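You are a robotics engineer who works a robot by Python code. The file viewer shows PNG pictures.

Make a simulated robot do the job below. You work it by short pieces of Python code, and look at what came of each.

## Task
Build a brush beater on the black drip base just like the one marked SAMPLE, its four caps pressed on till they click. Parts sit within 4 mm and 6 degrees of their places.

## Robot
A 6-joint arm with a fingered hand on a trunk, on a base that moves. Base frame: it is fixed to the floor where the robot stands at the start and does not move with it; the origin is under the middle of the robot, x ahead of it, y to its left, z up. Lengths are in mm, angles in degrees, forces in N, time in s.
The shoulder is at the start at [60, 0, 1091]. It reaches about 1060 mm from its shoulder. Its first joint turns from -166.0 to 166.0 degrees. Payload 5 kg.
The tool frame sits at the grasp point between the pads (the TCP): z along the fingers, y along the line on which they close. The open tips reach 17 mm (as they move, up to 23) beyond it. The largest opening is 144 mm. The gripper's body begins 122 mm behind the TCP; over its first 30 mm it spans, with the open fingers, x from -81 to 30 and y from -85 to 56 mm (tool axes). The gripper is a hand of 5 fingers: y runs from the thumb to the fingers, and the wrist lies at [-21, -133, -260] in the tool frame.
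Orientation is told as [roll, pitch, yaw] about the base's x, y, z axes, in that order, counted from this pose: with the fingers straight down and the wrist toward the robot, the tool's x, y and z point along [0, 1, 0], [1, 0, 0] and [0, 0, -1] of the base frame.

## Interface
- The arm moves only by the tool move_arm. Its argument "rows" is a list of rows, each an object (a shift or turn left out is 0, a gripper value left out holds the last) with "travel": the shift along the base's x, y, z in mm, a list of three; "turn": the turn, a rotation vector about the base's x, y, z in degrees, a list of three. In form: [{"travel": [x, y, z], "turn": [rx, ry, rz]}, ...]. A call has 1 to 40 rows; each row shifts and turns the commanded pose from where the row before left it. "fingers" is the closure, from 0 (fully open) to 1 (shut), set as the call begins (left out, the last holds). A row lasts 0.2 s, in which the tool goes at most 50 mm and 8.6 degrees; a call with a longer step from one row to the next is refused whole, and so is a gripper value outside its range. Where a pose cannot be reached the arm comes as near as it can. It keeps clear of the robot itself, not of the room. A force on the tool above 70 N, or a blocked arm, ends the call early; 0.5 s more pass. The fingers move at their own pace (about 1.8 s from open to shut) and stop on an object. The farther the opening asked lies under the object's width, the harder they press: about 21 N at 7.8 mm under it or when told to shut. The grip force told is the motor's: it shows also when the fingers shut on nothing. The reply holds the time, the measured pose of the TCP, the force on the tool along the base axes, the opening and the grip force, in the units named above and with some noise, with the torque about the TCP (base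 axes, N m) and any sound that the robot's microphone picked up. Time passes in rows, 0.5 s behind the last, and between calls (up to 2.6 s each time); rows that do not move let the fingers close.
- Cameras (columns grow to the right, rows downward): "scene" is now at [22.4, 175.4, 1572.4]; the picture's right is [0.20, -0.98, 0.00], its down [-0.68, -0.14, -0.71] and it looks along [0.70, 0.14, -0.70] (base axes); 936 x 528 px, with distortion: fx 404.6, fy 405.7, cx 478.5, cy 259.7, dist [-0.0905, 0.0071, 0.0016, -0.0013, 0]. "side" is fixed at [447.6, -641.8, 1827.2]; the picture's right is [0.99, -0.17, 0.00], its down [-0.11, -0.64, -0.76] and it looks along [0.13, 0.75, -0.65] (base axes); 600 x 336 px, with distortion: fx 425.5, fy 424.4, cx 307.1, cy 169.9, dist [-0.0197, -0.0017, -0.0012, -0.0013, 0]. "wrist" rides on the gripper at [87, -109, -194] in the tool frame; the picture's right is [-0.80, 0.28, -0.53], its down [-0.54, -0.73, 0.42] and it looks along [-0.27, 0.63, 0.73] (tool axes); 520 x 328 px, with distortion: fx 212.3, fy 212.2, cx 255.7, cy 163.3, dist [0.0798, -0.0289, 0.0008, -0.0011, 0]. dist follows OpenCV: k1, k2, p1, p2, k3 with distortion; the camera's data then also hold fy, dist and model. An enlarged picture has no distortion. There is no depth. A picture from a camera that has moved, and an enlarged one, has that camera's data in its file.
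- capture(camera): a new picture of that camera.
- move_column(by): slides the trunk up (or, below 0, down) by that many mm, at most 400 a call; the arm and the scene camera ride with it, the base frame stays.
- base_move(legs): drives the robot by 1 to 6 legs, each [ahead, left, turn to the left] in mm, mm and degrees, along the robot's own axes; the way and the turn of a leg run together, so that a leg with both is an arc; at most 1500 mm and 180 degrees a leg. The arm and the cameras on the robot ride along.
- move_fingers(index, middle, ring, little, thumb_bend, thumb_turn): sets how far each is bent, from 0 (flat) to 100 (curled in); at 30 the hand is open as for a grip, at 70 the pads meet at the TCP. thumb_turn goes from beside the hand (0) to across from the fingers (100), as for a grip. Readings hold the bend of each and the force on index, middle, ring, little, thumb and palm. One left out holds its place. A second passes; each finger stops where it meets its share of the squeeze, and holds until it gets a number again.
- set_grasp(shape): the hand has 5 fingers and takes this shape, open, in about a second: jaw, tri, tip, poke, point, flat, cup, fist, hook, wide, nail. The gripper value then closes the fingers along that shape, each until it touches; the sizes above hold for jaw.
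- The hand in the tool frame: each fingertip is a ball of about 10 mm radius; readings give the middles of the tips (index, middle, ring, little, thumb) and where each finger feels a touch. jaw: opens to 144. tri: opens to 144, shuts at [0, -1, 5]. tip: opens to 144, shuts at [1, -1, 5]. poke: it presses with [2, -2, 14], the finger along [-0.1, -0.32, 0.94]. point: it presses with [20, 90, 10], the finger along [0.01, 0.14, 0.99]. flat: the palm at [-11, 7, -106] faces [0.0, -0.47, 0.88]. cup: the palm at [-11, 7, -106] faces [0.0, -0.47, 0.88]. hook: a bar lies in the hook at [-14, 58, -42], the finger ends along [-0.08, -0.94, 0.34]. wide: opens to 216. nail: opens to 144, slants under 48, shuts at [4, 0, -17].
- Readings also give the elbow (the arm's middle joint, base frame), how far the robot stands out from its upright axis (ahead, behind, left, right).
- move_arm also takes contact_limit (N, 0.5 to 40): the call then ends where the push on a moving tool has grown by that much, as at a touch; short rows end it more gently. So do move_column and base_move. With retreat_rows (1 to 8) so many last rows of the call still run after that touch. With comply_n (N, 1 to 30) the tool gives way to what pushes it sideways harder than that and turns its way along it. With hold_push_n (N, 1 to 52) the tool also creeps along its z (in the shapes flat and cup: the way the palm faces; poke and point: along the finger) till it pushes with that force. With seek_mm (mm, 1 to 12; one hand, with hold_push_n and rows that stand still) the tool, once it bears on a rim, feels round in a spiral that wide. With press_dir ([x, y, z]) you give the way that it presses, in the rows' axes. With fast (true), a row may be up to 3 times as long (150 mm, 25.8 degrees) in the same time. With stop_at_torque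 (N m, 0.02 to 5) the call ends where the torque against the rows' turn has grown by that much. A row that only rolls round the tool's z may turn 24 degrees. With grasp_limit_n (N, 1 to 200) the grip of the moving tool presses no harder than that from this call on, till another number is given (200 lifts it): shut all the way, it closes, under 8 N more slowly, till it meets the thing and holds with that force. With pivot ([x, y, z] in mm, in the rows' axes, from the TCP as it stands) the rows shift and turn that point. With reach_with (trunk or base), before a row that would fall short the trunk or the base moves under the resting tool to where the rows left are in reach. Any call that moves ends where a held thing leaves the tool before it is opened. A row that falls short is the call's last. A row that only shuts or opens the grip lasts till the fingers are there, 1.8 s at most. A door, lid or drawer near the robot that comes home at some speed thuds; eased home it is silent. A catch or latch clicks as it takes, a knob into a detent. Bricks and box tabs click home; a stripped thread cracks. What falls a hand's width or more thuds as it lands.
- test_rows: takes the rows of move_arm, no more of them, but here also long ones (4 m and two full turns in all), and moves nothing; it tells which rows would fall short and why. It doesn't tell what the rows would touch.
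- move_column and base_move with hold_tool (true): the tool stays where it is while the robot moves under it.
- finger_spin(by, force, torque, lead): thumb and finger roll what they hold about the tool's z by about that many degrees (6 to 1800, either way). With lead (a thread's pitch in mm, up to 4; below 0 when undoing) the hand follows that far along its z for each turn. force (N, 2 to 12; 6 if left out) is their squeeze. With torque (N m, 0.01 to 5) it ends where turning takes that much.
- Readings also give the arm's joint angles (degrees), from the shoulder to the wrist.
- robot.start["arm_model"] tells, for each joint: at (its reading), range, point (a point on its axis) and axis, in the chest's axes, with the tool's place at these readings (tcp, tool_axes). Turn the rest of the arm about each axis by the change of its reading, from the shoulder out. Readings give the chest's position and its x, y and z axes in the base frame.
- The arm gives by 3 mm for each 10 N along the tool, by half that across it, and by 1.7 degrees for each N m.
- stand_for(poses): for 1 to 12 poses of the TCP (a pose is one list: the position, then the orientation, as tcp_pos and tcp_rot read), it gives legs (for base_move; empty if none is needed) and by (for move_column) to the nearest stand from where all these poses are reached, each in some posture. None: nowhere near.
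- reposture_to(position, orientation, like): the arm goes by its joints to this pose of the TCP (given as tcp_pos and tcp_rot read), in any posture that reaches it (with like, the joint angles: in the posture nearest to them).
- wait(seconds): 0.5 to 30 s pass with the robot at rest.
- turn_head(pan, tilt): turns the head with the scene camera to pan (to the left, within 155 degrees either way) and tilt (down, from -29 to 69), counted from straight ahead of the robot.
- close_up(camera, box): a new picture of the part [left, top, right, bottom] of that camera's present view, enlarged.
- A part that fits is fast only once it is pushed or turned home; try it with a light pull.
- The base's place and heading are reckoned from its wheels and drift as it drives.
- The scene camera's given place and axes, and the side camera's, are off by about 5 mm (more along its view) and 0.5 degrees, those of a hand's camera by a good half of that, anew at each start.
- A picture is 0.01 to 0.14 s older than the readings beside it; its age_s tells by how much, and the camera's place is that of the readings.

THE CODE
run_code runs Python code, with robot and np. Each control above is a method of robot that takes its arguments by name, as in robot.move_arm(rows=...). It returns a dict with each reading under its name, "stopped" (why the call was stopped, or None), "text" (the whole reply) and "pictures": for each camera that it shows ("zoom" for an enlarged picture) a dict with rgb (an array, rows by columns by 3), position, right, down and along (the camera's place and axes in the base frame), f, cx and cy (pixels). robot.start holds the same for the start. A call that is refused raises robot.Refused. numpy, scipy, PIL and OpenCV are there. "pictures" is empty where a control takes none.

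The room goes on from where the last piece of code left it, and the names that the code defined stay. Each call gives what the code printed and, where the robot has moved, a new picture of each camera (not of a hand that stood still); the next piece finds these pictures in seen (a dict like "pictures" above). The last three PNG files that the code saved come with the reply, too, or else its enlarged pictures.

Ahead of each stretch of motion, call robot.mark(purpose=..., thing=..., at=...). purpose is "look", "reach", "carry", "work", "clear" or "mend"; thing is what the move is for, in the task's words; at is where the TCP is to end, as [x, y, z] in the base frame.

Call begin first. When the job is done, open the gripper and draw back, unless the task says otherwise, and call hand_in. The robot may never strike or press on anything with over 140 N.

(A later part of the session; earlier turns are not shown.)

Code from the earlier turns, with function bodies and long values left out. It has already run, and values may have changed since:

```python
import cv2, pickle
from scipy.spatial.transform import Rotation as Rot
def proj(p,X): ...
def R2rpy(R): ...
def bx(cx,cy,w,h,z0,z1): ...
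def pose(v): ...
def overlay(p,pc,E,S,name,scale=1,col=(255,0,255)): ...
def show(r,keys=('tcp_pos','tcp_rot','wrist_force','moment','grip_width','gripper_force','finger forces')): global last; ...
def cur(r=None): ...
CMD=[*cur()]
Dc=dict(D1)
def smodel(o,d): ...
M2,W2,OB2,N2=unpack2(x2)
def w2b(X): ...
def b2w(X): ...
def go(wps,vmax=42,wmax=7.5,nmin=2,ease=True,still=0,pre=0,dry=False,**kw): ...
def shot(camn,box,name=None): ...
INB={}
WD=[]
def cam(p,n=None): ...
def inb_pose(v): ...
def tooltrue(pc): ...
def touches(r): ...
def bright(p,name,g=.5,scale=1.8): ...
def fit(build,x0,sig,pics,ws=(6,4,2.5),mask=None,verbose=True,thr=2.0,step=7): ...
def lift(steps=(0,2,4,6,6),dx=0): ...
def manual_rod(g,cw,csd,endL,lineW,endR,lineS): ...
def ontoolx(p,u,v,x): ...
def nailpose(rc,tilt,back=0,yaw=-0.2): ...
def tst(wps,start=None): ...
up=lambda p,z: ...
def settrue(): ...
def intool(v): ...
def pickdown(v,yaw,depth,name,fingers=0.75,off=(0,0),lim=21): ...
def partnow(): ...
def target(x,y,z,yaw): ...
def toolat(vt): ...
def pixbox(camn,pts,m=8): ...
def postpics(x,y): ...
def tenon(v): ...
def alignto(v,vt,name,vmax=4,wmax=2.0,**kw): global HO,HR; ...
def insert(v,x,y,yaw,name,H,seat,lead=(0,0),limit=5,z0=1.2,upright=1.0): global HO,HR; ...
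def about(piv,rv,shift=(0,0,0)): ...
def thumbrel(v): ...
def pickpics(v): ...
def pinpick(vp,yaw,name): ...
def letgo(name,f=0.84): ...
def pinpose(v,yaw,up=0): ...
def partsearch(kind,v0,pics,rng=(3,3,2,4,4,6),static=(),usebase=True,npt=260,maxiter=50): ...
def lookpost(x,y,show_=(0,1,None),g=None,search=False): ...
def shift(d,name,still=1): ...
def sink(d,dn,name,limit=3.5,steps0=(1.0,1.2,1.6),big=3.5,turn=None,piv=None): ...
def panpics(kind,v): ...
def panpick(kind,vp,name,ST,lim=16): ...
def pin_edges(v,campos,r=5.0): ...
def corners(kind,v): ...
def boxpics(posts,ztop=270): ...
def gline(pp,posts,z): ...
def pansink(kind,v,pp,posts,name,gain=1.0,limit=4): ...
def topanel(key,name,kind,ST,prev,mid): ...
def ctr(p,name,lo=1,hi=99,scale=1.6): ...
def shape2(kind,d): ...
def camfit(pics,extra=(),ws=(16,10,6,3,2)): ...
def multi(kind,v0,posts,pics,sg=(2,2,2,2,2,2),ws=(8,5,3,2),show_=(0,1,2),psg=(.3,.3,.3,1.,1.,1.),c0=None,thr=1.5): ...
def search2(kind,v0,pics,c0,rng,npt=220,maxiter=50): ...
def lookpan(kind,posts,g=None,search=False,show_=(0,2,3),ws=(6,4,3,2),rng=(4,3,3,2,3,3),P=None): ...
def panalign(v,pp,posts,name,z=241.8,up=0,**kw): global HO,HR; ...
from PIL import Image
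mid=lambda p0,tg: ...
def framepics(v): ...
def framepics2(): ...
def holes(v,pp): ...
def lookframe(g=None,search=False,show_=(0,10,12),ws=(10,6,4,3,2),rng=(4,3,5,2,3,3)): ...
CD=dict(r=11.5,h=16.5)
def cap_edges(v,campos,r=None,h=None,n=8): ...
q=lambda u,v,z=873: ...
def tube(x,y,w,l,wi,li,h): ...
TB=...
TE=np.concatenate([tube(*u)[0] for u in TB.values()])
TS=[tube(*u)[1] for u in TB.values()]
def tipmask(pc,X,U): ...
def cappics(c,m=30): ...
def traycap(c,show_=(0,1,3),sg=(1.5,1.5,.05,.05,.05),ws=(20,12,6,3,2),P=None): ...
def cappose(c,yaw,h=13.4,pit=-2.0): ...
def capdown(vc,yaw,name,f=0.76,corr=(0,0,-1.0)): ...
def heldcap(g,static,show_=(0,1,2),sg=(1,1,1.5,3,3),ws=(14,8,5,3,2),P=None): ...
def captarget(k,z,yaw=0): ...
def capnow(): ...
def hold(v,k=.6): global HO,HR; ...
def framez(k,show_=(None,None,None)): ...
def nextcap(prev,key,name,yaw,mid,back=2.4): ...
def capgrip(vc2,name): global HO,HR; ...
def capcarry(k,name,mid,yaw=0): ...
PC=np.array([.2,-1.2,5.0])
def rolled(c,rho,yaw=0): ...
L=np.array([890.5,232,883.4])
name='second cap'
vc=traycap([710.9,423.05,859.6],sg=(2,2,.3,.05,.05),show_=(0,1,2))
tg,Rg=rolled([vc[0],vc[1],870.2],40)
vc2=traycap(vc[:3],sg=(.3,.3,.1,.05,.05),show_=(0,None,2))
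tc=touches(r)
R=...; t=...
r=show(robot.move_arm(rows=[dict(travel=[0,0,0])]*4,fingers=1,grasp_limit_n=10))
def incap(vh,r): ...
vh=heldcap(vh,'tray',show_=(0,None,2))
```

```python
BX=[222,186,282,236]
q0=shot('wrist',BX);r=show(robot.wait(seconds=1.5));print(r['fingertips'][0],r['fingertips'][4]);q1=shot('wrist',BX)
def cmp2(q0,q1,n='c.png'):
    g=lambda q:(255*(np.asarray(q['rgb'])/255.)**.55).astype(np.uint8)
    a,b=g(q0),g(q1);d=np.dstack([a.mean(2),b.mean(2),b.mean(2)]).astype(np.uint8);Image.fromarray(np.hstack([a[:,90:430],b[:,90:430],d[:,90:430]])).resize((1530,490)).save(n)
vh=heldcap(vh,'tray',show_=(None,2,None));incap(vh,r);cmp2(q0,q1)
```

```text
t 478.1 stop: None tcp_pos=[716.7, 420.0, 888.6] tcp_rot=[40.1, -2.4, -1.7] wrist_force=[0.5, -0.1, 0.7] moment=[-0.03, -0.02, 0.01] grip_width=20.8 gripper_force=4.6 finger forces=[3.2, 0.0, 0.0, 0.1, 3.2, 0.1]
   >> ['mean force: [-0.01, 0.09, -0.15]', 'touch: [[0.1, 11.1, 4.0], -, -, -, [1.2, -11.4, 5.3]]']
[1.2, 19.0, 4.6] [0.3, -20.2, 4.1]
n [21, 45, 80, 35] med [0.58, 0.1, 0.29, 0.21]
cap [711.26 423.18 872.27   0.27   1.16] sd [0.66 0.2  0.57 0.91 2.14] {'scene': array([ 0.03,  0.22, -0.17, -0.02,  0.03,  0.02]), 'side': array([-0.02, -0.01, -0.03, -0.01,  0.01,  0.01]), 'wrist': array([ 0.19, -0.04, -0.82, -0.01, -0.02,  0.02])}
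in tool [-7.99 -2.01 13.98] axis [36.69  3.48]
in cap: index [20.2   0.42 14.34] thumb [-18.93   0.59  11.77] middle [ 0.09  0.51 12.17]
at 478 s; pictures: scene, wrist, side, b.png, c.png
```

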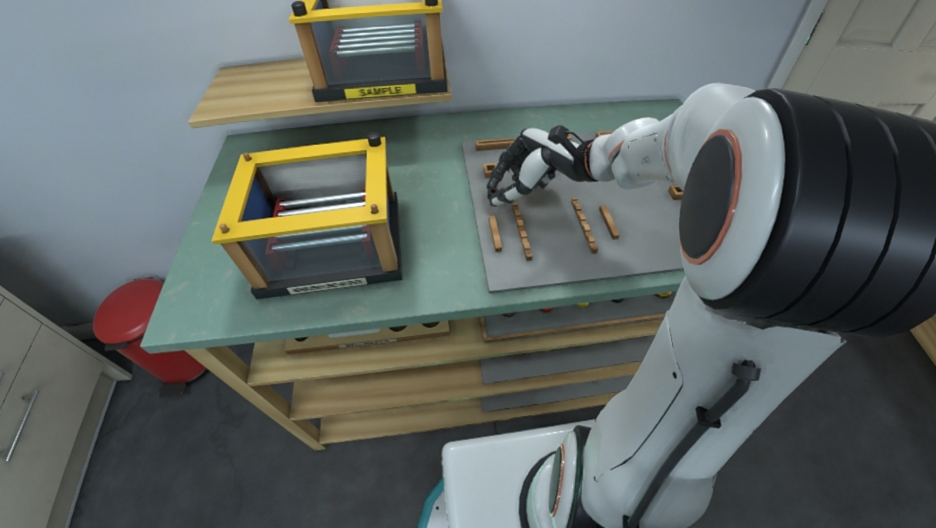

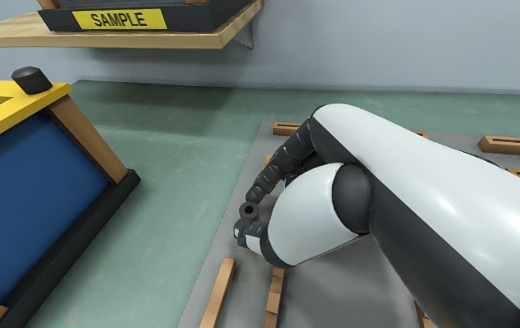

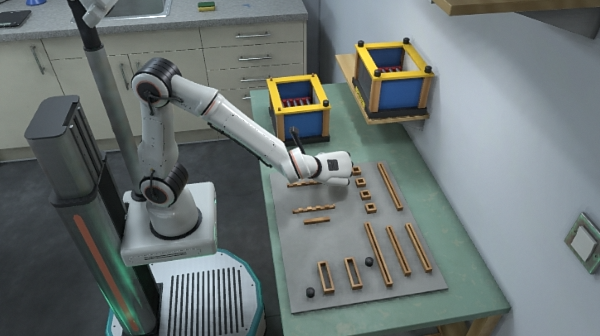

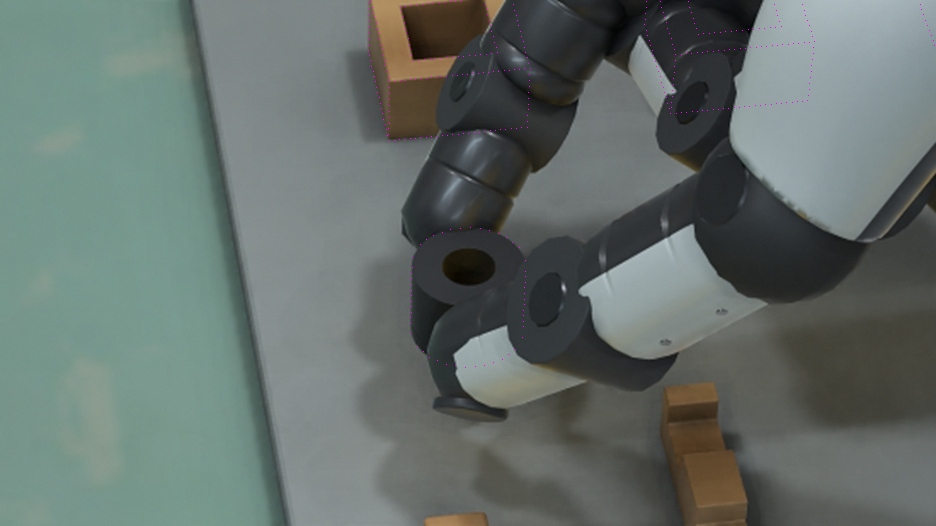

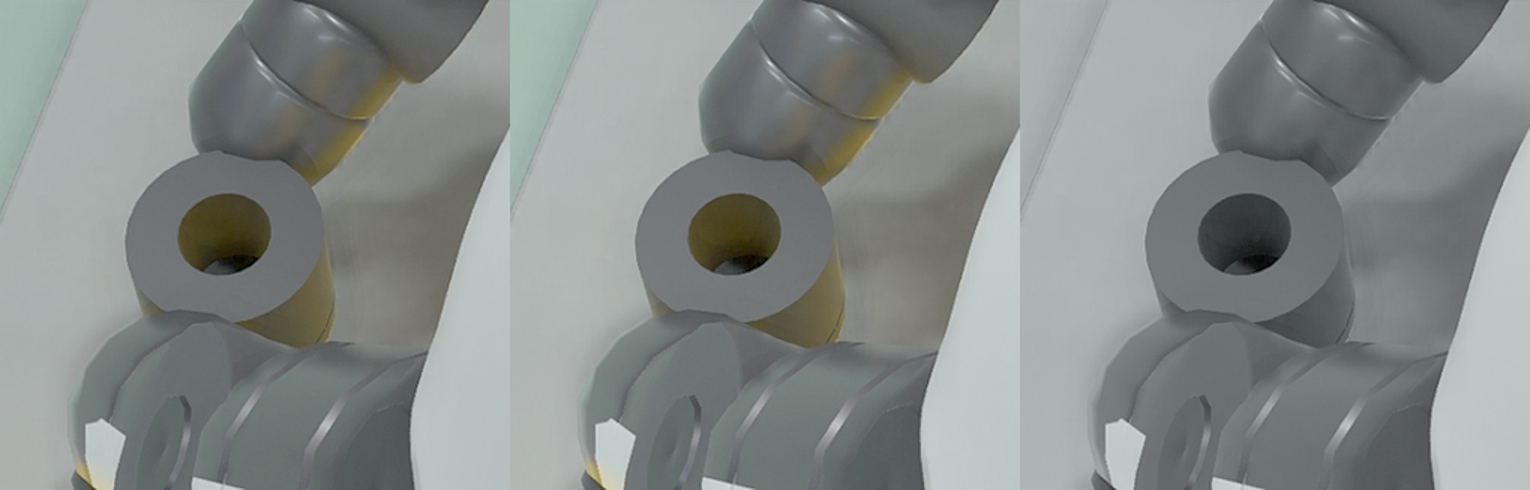

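```python
u=np.array([711.3,423.1,872.2,.4,1.0,0]);HO,HR=intool(u);settrue()
# cap frame: origin at the dome-side rim, z toward the open end
def captool(o,axis,Rguess):
    w=Rguess@HR[:,2];rv=np.cross(w,axis);n=np.linalg.norm(rv);R=Rot.from_rotvec(rv/n*np.arcsin(n)).as_matrix()@Rguess
    return w2b(np.array(o,float))-R@HO,R
LX=TB['lw'][0];LZ=857+15.6+np.sqrt(10.95**2-2.55**2);print(LX,LZ)
tg,Rg=captool([LX,226,LZ+7],[0,1.,0],rolled(L,-50)[1]);print(tg,R2rpy(Rg));p0=CMD[0].copy()
robot.mark(purpose='mend',thing=name,at=tg.tolist())
r=go([(p0+[14,-14,18],rolled(L,34)[1]),([815,325,915],rolled(L,-5)[1]),(tg+[-10,10,12],rolled(L,-46)[1]),(tg,Rg)],vmax=22,wmax=6,still=1);print(r['fingertips'][0],r['fingertips'][4])
pa=shot('wrist',[200,160,310,260]);bright(pa,'a.png',.55,1.8)
loc=[[LX+a,234+b,z] for a in(-45,45) for b in(-30,30) for z in(857,910)]
pb=shot('side',pixbox('side',loc,4));bright(pb,'b.png',.6,1.6);pc=shot('scene',pixbox('scene',loc,4));bright(pc,'c.png',.6,1)
```

```text
890.4709526673341 883.2489436095793
[896.53 241.56 893.1 ] [-50.34  -1.91   3.33]
t 483.3 stop: None tcp_pos=[894.7, 239.2, 893.5] tcp_rot=[-50.8, -1.8, 3.3] wrist_force=[0.2, -0.1, 0.3] moment=[-0.02, 0.01, 0.02] grip_width=19.0 gripper_force=4.1 finger forces=[3.4, 0.1, 0.0, 0.0, 3.3, 0.0]
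   >> ['touch: [[0.6, 11.0, 4.6], -, -, -, [1.1, -11.9, 5.0]]', "joints allow a turn about the tool's z of: [120.0, -90.0]"]
   cmd [896.53 241.56 893.1 ] [-50.34  -1.91   3.33] err [-1.26 -2.06  0.23] [-0.37  0.06 -0.11] rows 19
[1.5, 18.3, 6.0] [0.3, -20.2, 4.1]
at 483 s; pictures: scene, wrist, side, a.png, b.png, c.png
```

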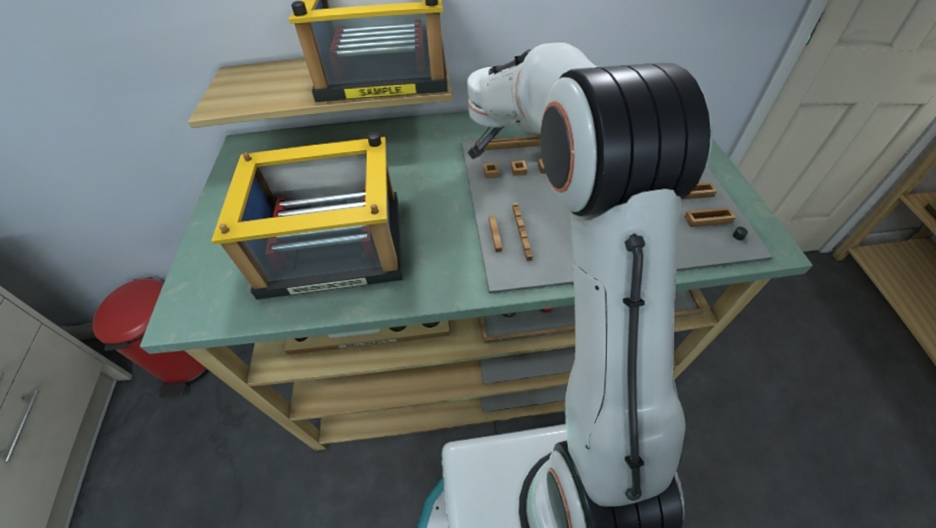

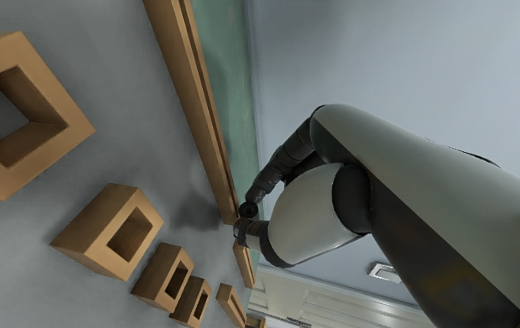

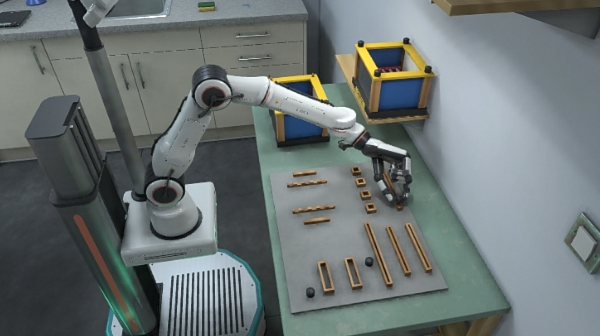

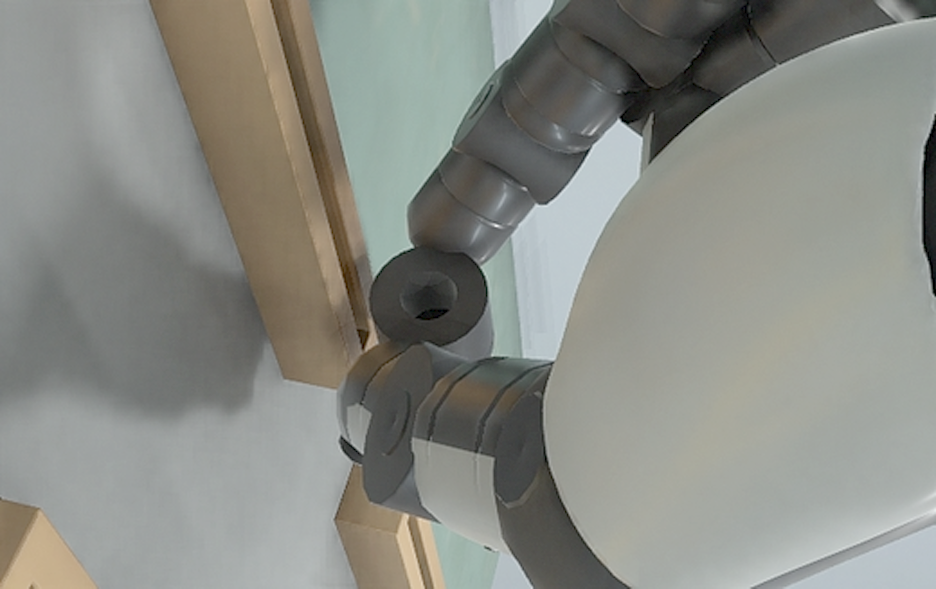

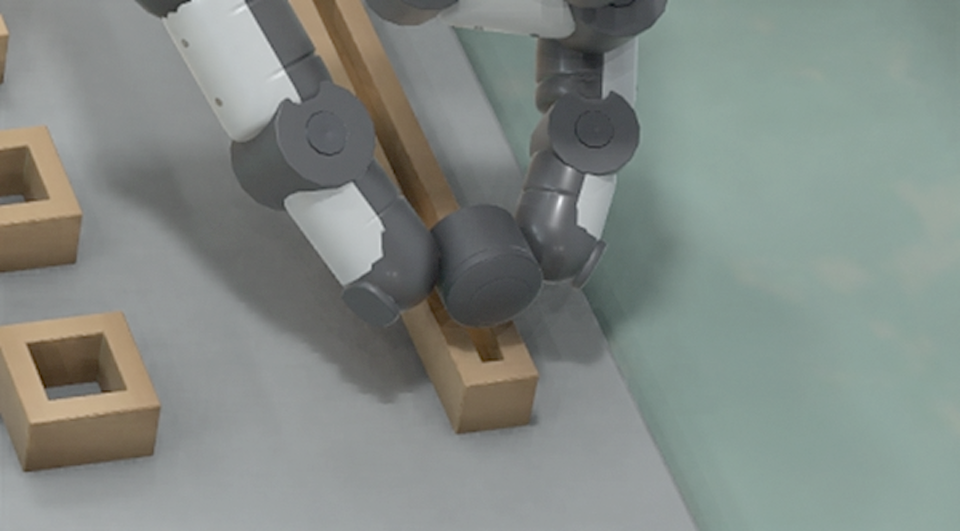

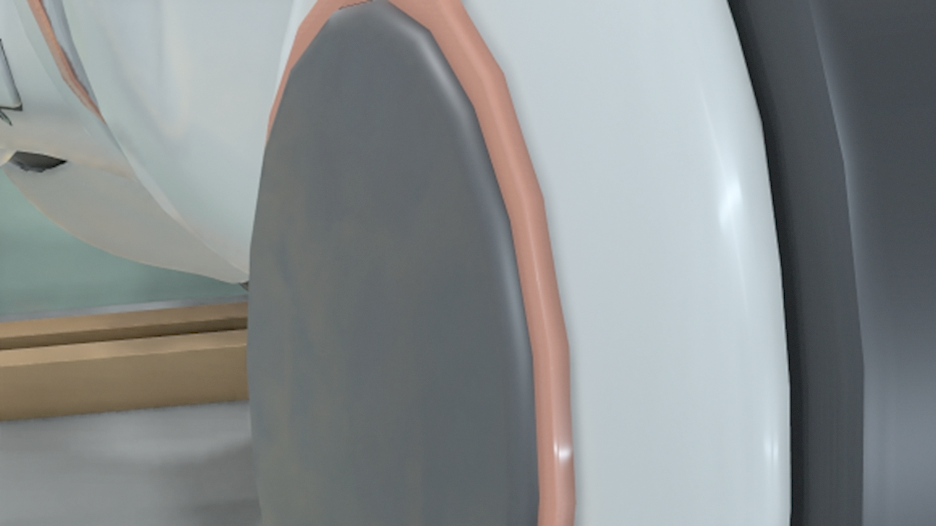

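```python
def cap_edges2(t,a,campos,n=8,hole=0):
    r,h=CD['r'],CD['h'];d=np.array(campos)-t;f=d-(d@a)*a;f/=np.linalg.norm(f);s=np.cross(a,f);up=1 if d@a>0 else -1
    E=[[t+k*r*s+1.0*a,t+k*r*s+(h-1)*a] for k in(-1,1)];th=np.radians(np.linspace(-80,80,n+1));rr=r*1.008
    for z,sg in((0,up),(h,-up)):
        Q=[t+z*a+rr*(sg*np.cos(u)*f+np.sin(u)*s) for u in th];E+=[[Q[i],Q[i+1]] for i in range(n)]
    return np.array(E)
def boxmodel():
    st={k:(u[0],inb_pose(u[1])) for k,u in INB.items()};st['base']=OB2['base'];return smodel(st,Dc)
def fitcap(o,Rc,static,show_=(0,1,2),sg=(1.5,1.5,1.5,3,3),ws=(16,10,6,3,2),P=None,m=26):
    """cap frame Rc (z along its axis), origin o on the axis at one end of the 16 mm wall"""
    P=P or cappics(np.array(o)+Rc[:,2]*8-[0,0,14],m=m);cs=sorted({p['cam'] for p in P});Es,Ss=(TE,TS) if static=='tray' else boxmodel()
    Rx=lambda x:Rc@Rot.from_rotvec(np.radians([x[3],x[4],0])).as_matrix()
    def b(x):
        cams=[cam(p,x[5+6*cs.index(p['cam']):][:6]) for p in P];R=Rx(x)
        return [np.concatenate([Es,cap_edges2(x[:3],R[:,2],k['position'])]) for k in cams],Ss+[(x[:3],R,np.array([bx(0,0,15,15,0,16)],float))],cams
    csg=sum([([2]*3+[.2]*3) if k=='wrist' else (([.3]*3+[.03]*3) if k=='side' else ([1]*3+[.1]*3)) for k in cs],[])
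    x,sd=fit(b,np.r_[o,0,0,np.zeros(6*len(cs))],np.r_[sg,csg],P,ws=ws,mask=tipmask,step=5,thr=1.5);E,S,cams=b(x);R=Rx(x)
    print('cap',x[:3],'axis',R[:,2].round(3)*100,'sd',sd[:5],{k:x[5+6*i:][:6] for i,k in enumerate(cs)});WD.append((P[0],cams[0]))
    for j,n in zip(show_,'abc'):
        if j is not None and j<len(P): overlay(P[j],cams[j],E[j],S,n+'.png',936/P[j]['rgb'].shape[1])
    v=np.r_[x[:3],Rot.from_matrix(R).as_euler('xyz',degrees=True)];incap(v,last);return v
t,R=CMD;vh=fitcap(b2w(t+R@HO),R@HR,'tray',show_=(0,1,3))
```

```text
n [385, 315, 0, 597] med [0.37, 0.21, None, 0.16]
cap [889.87 224.77 888.16] axis [ -1.4 100.   -0.9] sd [0.32 0.19 0.32 1.67 1.92] {'scene': array([ 0.,  0.,  0.,  0., -0.,  0.]), 'side': array([ 0.06,  0.06,  0.04, -0.01, -0.02,  0.03]), 'wrist': array([-0.68, -0.21, -0.08, -0.07,  0.17,  0.15])}
in cap: index [19.36  0.83 13.59] thumb [-19.18  -0.27  12.63] middle [-0.16 -0.28 12.69]
at 483 s; pictures: a.png, b.png, c.png
```

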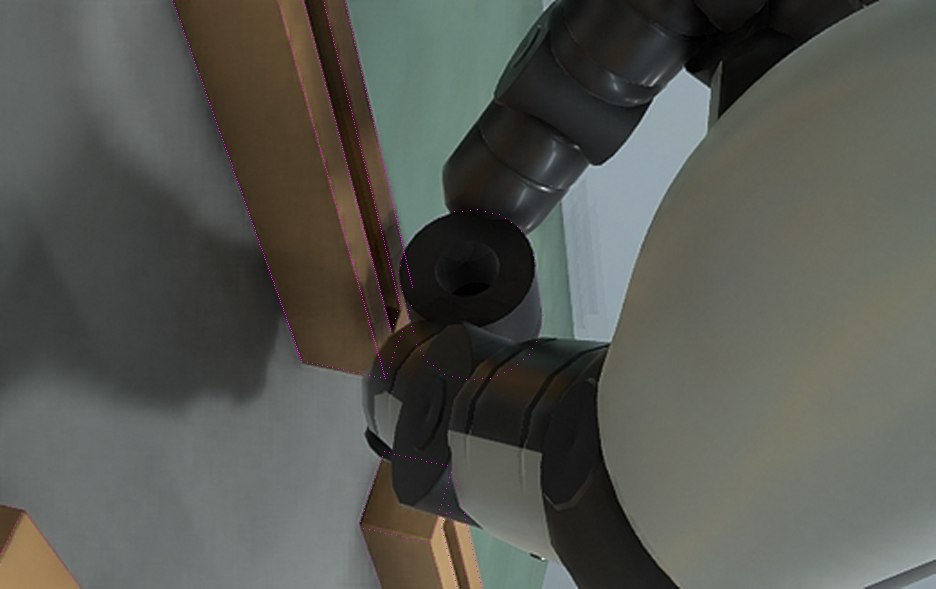

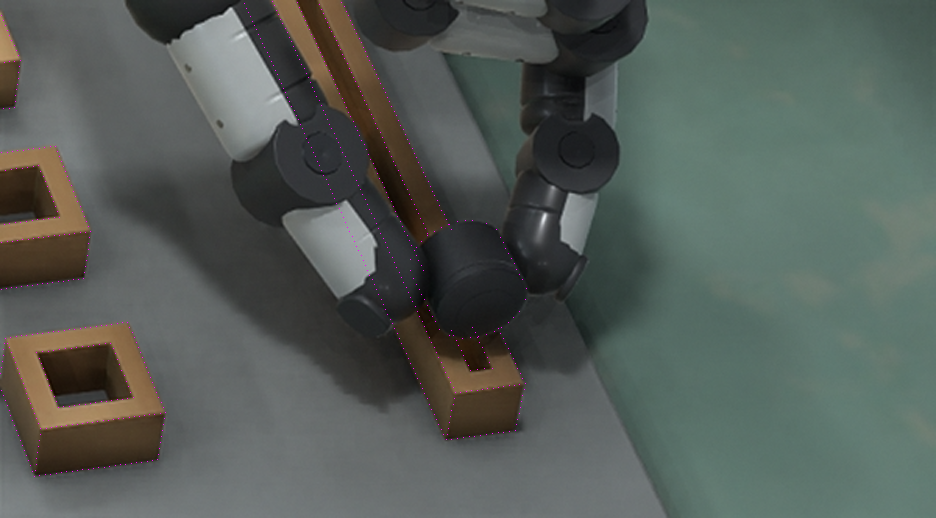

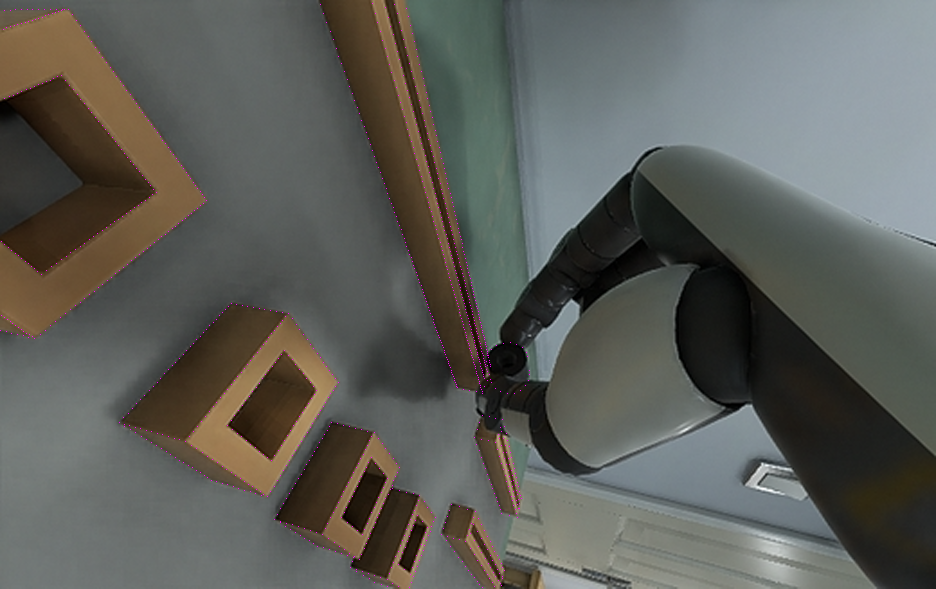

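```python
HO,HR=intool(vh);settrue();tg=CMD[0]+[LX-(vh[0]-.1),0,LZ-vh[2]-.9]
robot.mark(purpose='mend',thing=name,at=tg.tolist())
r=go([(tg,None)],vmax=2.0,ease=False,still=2,contact_limit=2.8);print(r['fingertips'][0],r['fingertips'][4])
t,R=CMD;vh=fitcap(b2w(t+R@HO),R@HR,'tray',show_=(0,1,None))
```

```text
t 484.5 stop: None tcp_pos=[896.5, 239.9, 888.8] tcp_rot=[-50.8, -1.8, 3.3] wrist_force=[-1.6, 0.7, 0.3] moment=[0.03, -0.01, 0.0] grip_width=19.0 gripper_force=4.2 finger forces=[3.2, 0.1, 0.0, 0.0, 3.5, 0.1]
   >> ['mean force: [-0.42, -0.14, 0.34]', 'touch: [[0.3, 11.4, 4.6], -, -, -, [1.3, -10.4, 5.4]]', "joints allow a turn about the tool's z of: [120.0, -90.0]"]
   cmd [896.21 240.81 885.96] [-50.67  -1.7    3.3 ] err [ 0.31 -1.34  2.43] [-0.04 -0.09 -0.09] rows 5
[1.5, 18.3, 6.0] [0.3, -20.2, 4.1]
n [360, 311, 0, 596] med [0.35, 0.22, None, 0.16]
cap [890.49 224.41 883.58] axis [ -2.1 100.    0.5] sd [0.33 0.2  0.41 2.02 1.94] {'scene': array([-0., -0., -0.,  0.,  0., -0.]), 'side': array([ 0.05,  0.07,  0.02, -0.01, -0.02,  0.03]), 'wrist': array([-0.94,  0.15,  0.27, -0.06,  0.07,  0.18])}
in cap: index [19.45  1.07 13.45] thumb [-19.09  -0.06  12.77] middle [-0.07 -0.07 12.7 ]
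at 485 s; pictures: scene, wrist, side, a.png, b.png
```

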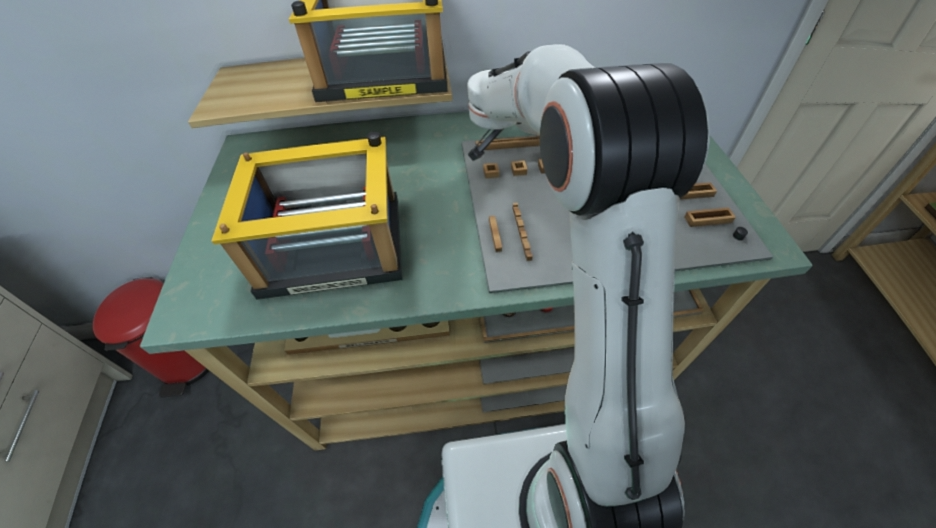

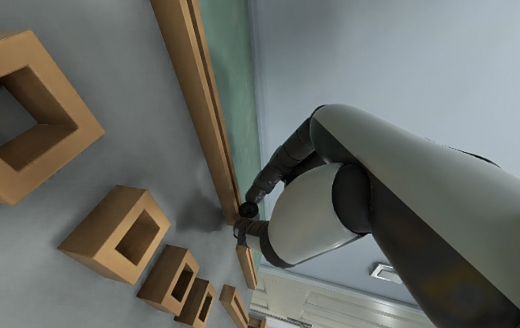

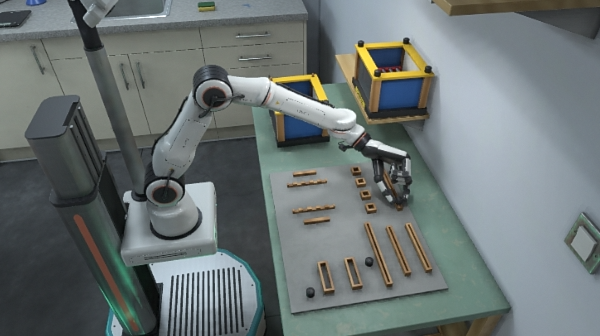

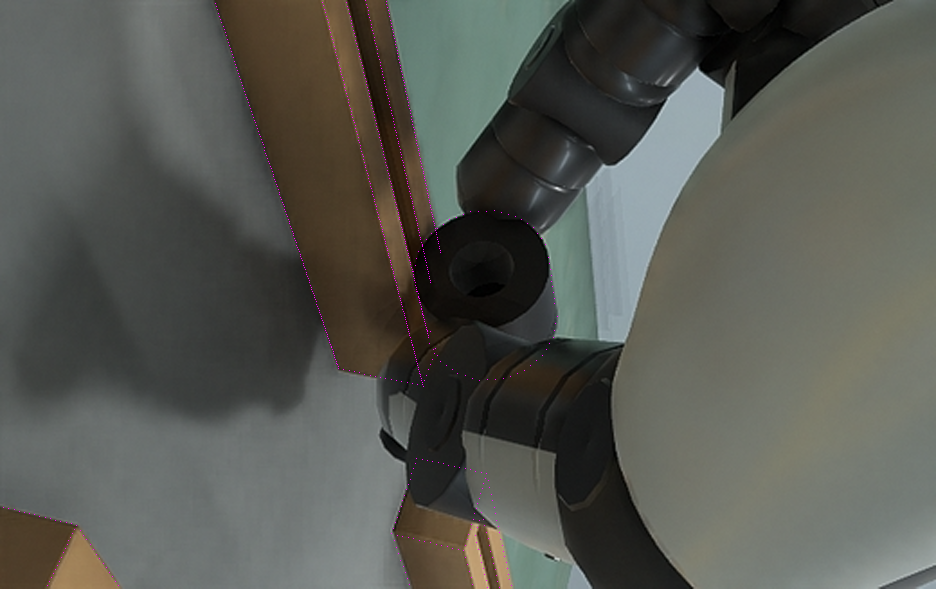

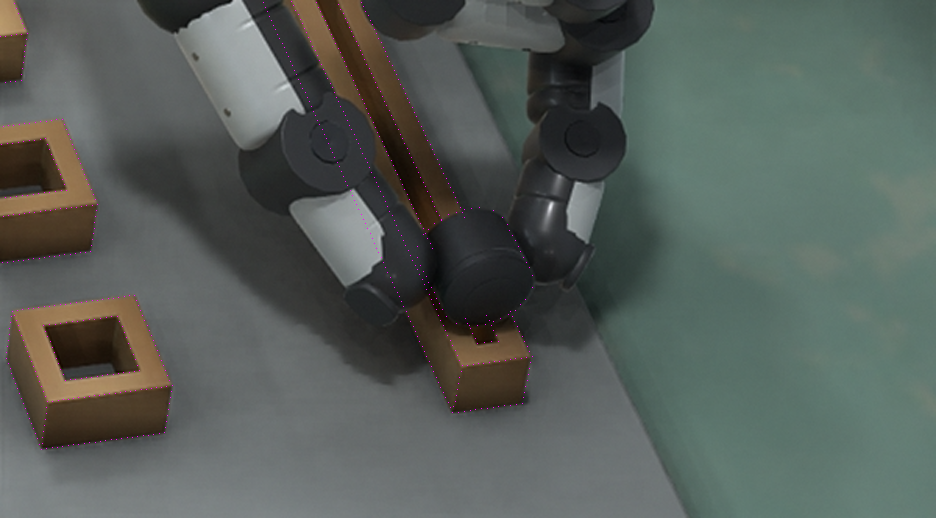

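```python
PC=np.array([.4,-1.2,4.8]);settrue()
G=np.array([LX,vh[1]+6.3,LZ+.1]);tg,Rg=rolled(G,40)
robot.mark(purpose='mend',thing=name,at=tg.tolist())
r=show(robot.move_arm(rows=[dict(travel=[0,0,0])],fingers=0.755));print(r['fingertips'][0],r['fingertips'][4])
Rl=Rot.from_euler('x',-90,degrees=True).as_matrix()
vl=fitcap(vh[:3],Rl,'tray',show_=(None,None,None),sg=(1,1,.3,1,1))
if abs(vl[0]-LX)<1.5:
    settrue();c0=b2w(CMD[0]+CMD[1]@PC);G=np.array([LX,vl[1]+6.3,LZ+.1])
    wps=[rolled(c0+(G-c0)*s+[0,0,2*np.sin(np.pi*s)],-50+90*s) for s in np.linspace(0,1,7)[1:]]
    r=go(wps,vmax=10,wmax=7,still=1);print(r['fingertips'][0],r['fingertips'][4])
    vl2=fitcap(vl[:3],Rl,'tray',show_=(0,2,3),sg=(.3,.5,.15,.3,.3))
```

```text
t 486.0 stop: None tcp_pos=[896.6, 239.9, 888.6] tcp_rot=[-50.8, -1.8, 3.3] wrist_force=[-0.3, -0.1, 0.2] moment=[0.01, 0.01, 0.03] grip_width=35.9 gripper_force=0.1 finger forces=[0.0, 0.0, 0.0, 0.1, 0.0, 0.1]
   >> ['mean force: [-0.03, -0.06, 0.22]', "joints allow a turn about the tool's z of: [120.0, -90.0]"]
[0.2, 27.7, 6.1] [-1.2, -28.8, 3.6]
n [371, 368, 0, 604] med [0.41, 0.21, None, 0.17]
cap [889.93 224.04 883.53] axis [ -0.2 100.   -0.4] sd [0.17 0.15 0.14 0.75 0.86] {'scene': array([ 0.,  0., -0., -0., -0., -0.]), 'side': array([ 0.03,  0.04,  0.05, -0.01, -0.02,  0.03]), 'wrist': array([-0.99,  0.14,  0.22, -0.06,  0.07,  0.18])}
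in cap: index [29.25 -0.2  13.77] thumb [-27.27  -1.18  11.64] middle [ 0.33 -0.01 13.28]
t 490.1 stop: None tcp_pos=[896.6, 226.4, 886.9] tcp_rot=[40.3, -2.1, -2.2] wrist_force=[0.8, 0.1, -0.3] moment=[-0.01, 0.01, 0.0] grip_width=36.1 gripper_force=0.0 finger forces=[0.1, 0.0, 0.1, 0.0, 0.1, 0.0]
   >> ["joints allow a turn about the tool's z of: [90.0, -50.0]"]
   cmd [896.52 226.46 886.9 ] [40.04 -2.3  -1.93] err [-0.07  0.09  0.14] [ 0.29  0.19 -0.3 ] rows 16
[0.5, 28.1, 5.6] [-1.2, -28.8, 3.6]
n [248, 0, 505, 410] med [0.18, None, 0.54, 0.32]
cap [890.1  223.38 883.57] axis [ -0.  100.   -0.2] sd [0.13 0.11 0.11 0.27 0.28] {'scene': array([ 1.48, -0.31, -0.67, -0.04,  0.04,  0.  ]), 'side': array([-0., -0., -0.,  0., -0.,  0.]), 'wrist': array([-1.53, -0.07,  0.28, -0.42, -0.32, -0.17])}
in cap: index [29.22 -2.26  5.82] thumb [-27.71  -0.29   5.66] middle [-0.08 -1.57  6.48]
at 490 s; pictures: scene, wrist, side, a.png, b.png, c.png
```

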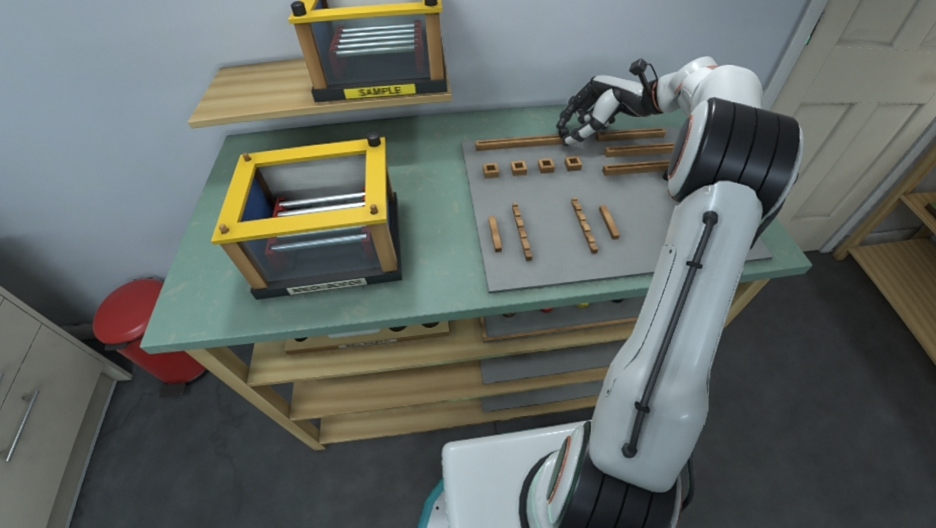

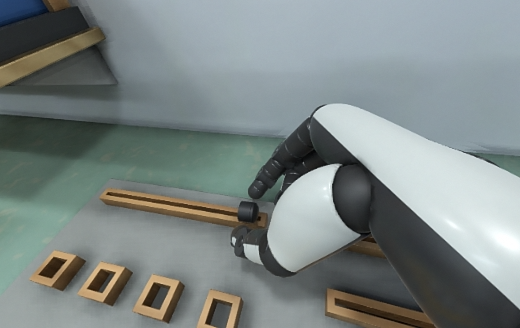

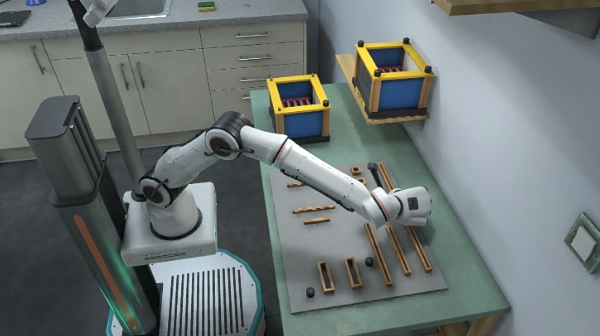

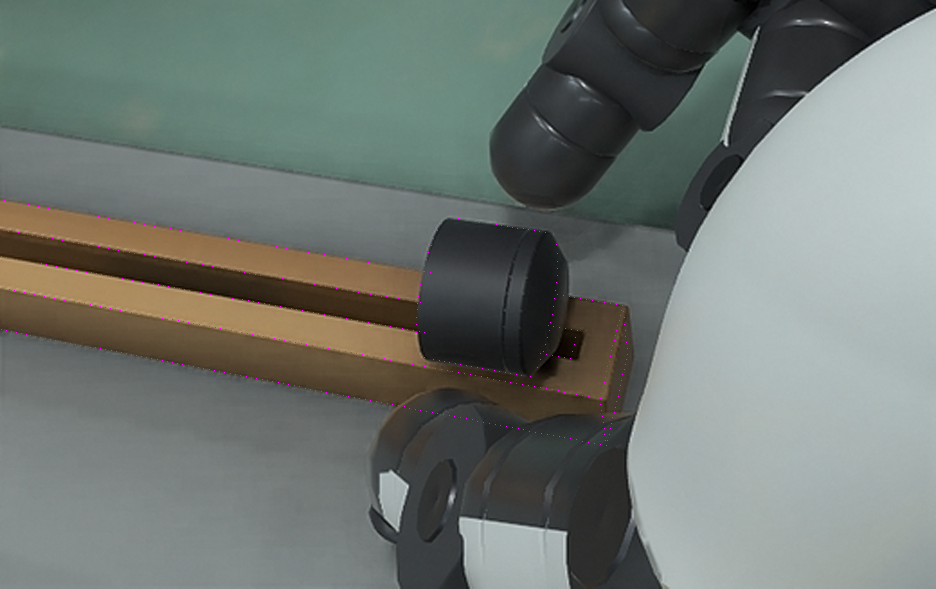

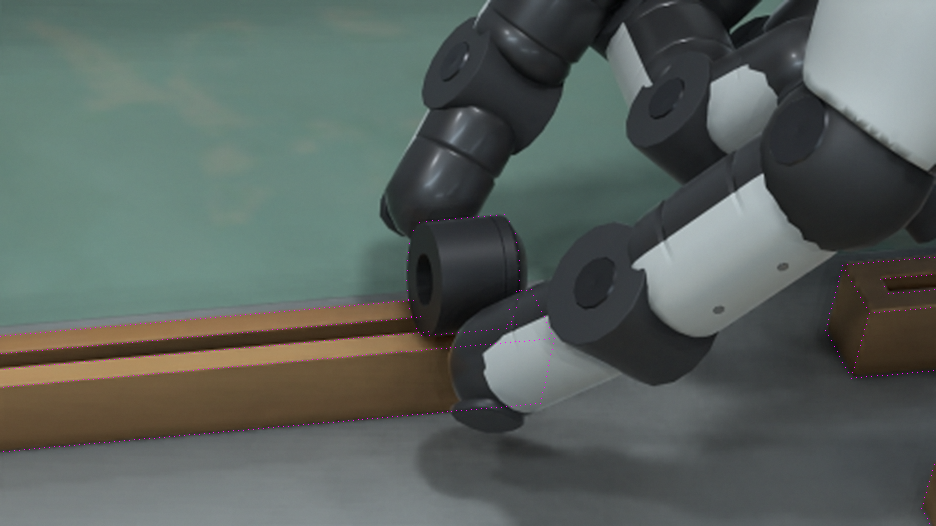

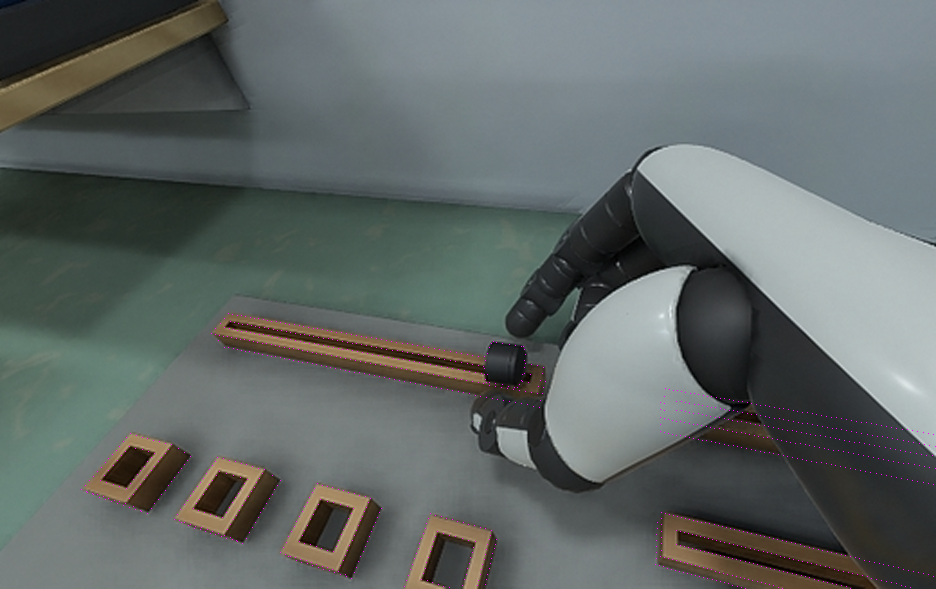

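```python
def tipcheck(p,pc,poses,name,cap=None):
    im=(255*(np.asarray(p['rgb'])/255.)**.6).astype(np.uint8);sc=1500/im.shape[1];im=np.ascontiguousarray(cv2.resize(im,None,fx=sc,fy=sc,interpolation=cv2.INTER_CUBIC))
    for (t,R,tips),col in zip(poses,((255,0,0),(0,255,0),(0,128,255))):
        for q in tips:
            X=t+R@np.array(q);d=X-pc['position'];u=np.cross(d,[0,0,1.]);u/=np.linalg.norm(u);w=np.cross(d,u);w/=np.linalg.norm(w)
            for a in np.radians(np.arange(0,360,4)):
                x,y=(proj(pc,X+10*(np.cos(a)*u+np.sin(a)*w))[0]+.5)*sc-.5;cv2.circle(im,(int(round(x)),int(round(y))),1,col,-1)
    if cap is not None:
        t,R=pose(cap)
        for e in cap_edges2(t,R[:,2],pc['position']):
            for s in(.15,.5,.85):
                x,y=(proj(pc,e[0]+(e[1]-e[0])*s)[0]+.5)*sc-.5;cv2.circle(im,(int(round(x)),int(round(y))),1,(255,255,0),-1)
    Image.fromarray(im).save(name)
P=cappics(vl2[:3]+[0,8,-14],m=26);p=P[2]
x,sd=fit(lambda x:(np.concatenate([TE,cap_edges2(vl2[:3],np.array([0,1.,0]),cam(p)['position'])]),TS,[cam(p,x)]),np.zeros(6),[1]*3+[.1]*3,[p],ws=(12,6,3,2),mask=tipmask);pcs=cam(p,x)
tips=[[.4,28.,6.1],[-.1,-28.9,4.2]];t1,R1=cur(last);t2,R2=tooltrue(WD[-1][1])
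tipcheck(p,pcs,[(b2w(t1),R1,tips),(t2,R2,tips)],'a.png',vl2)
tipcheck(P[0],WD[-1][1] if False else cam(P[0]),[(*tooltrue(cam(P[0])),tips)],'b.png')
print(b2w(t1)+R1@PC,t2+R2@PC)
```

```text
n [361] med [0.54]
[890.56 230.3  883.37] [890.02 229.86 885.13]
at 490 s; pictures: a.png, b.png
```

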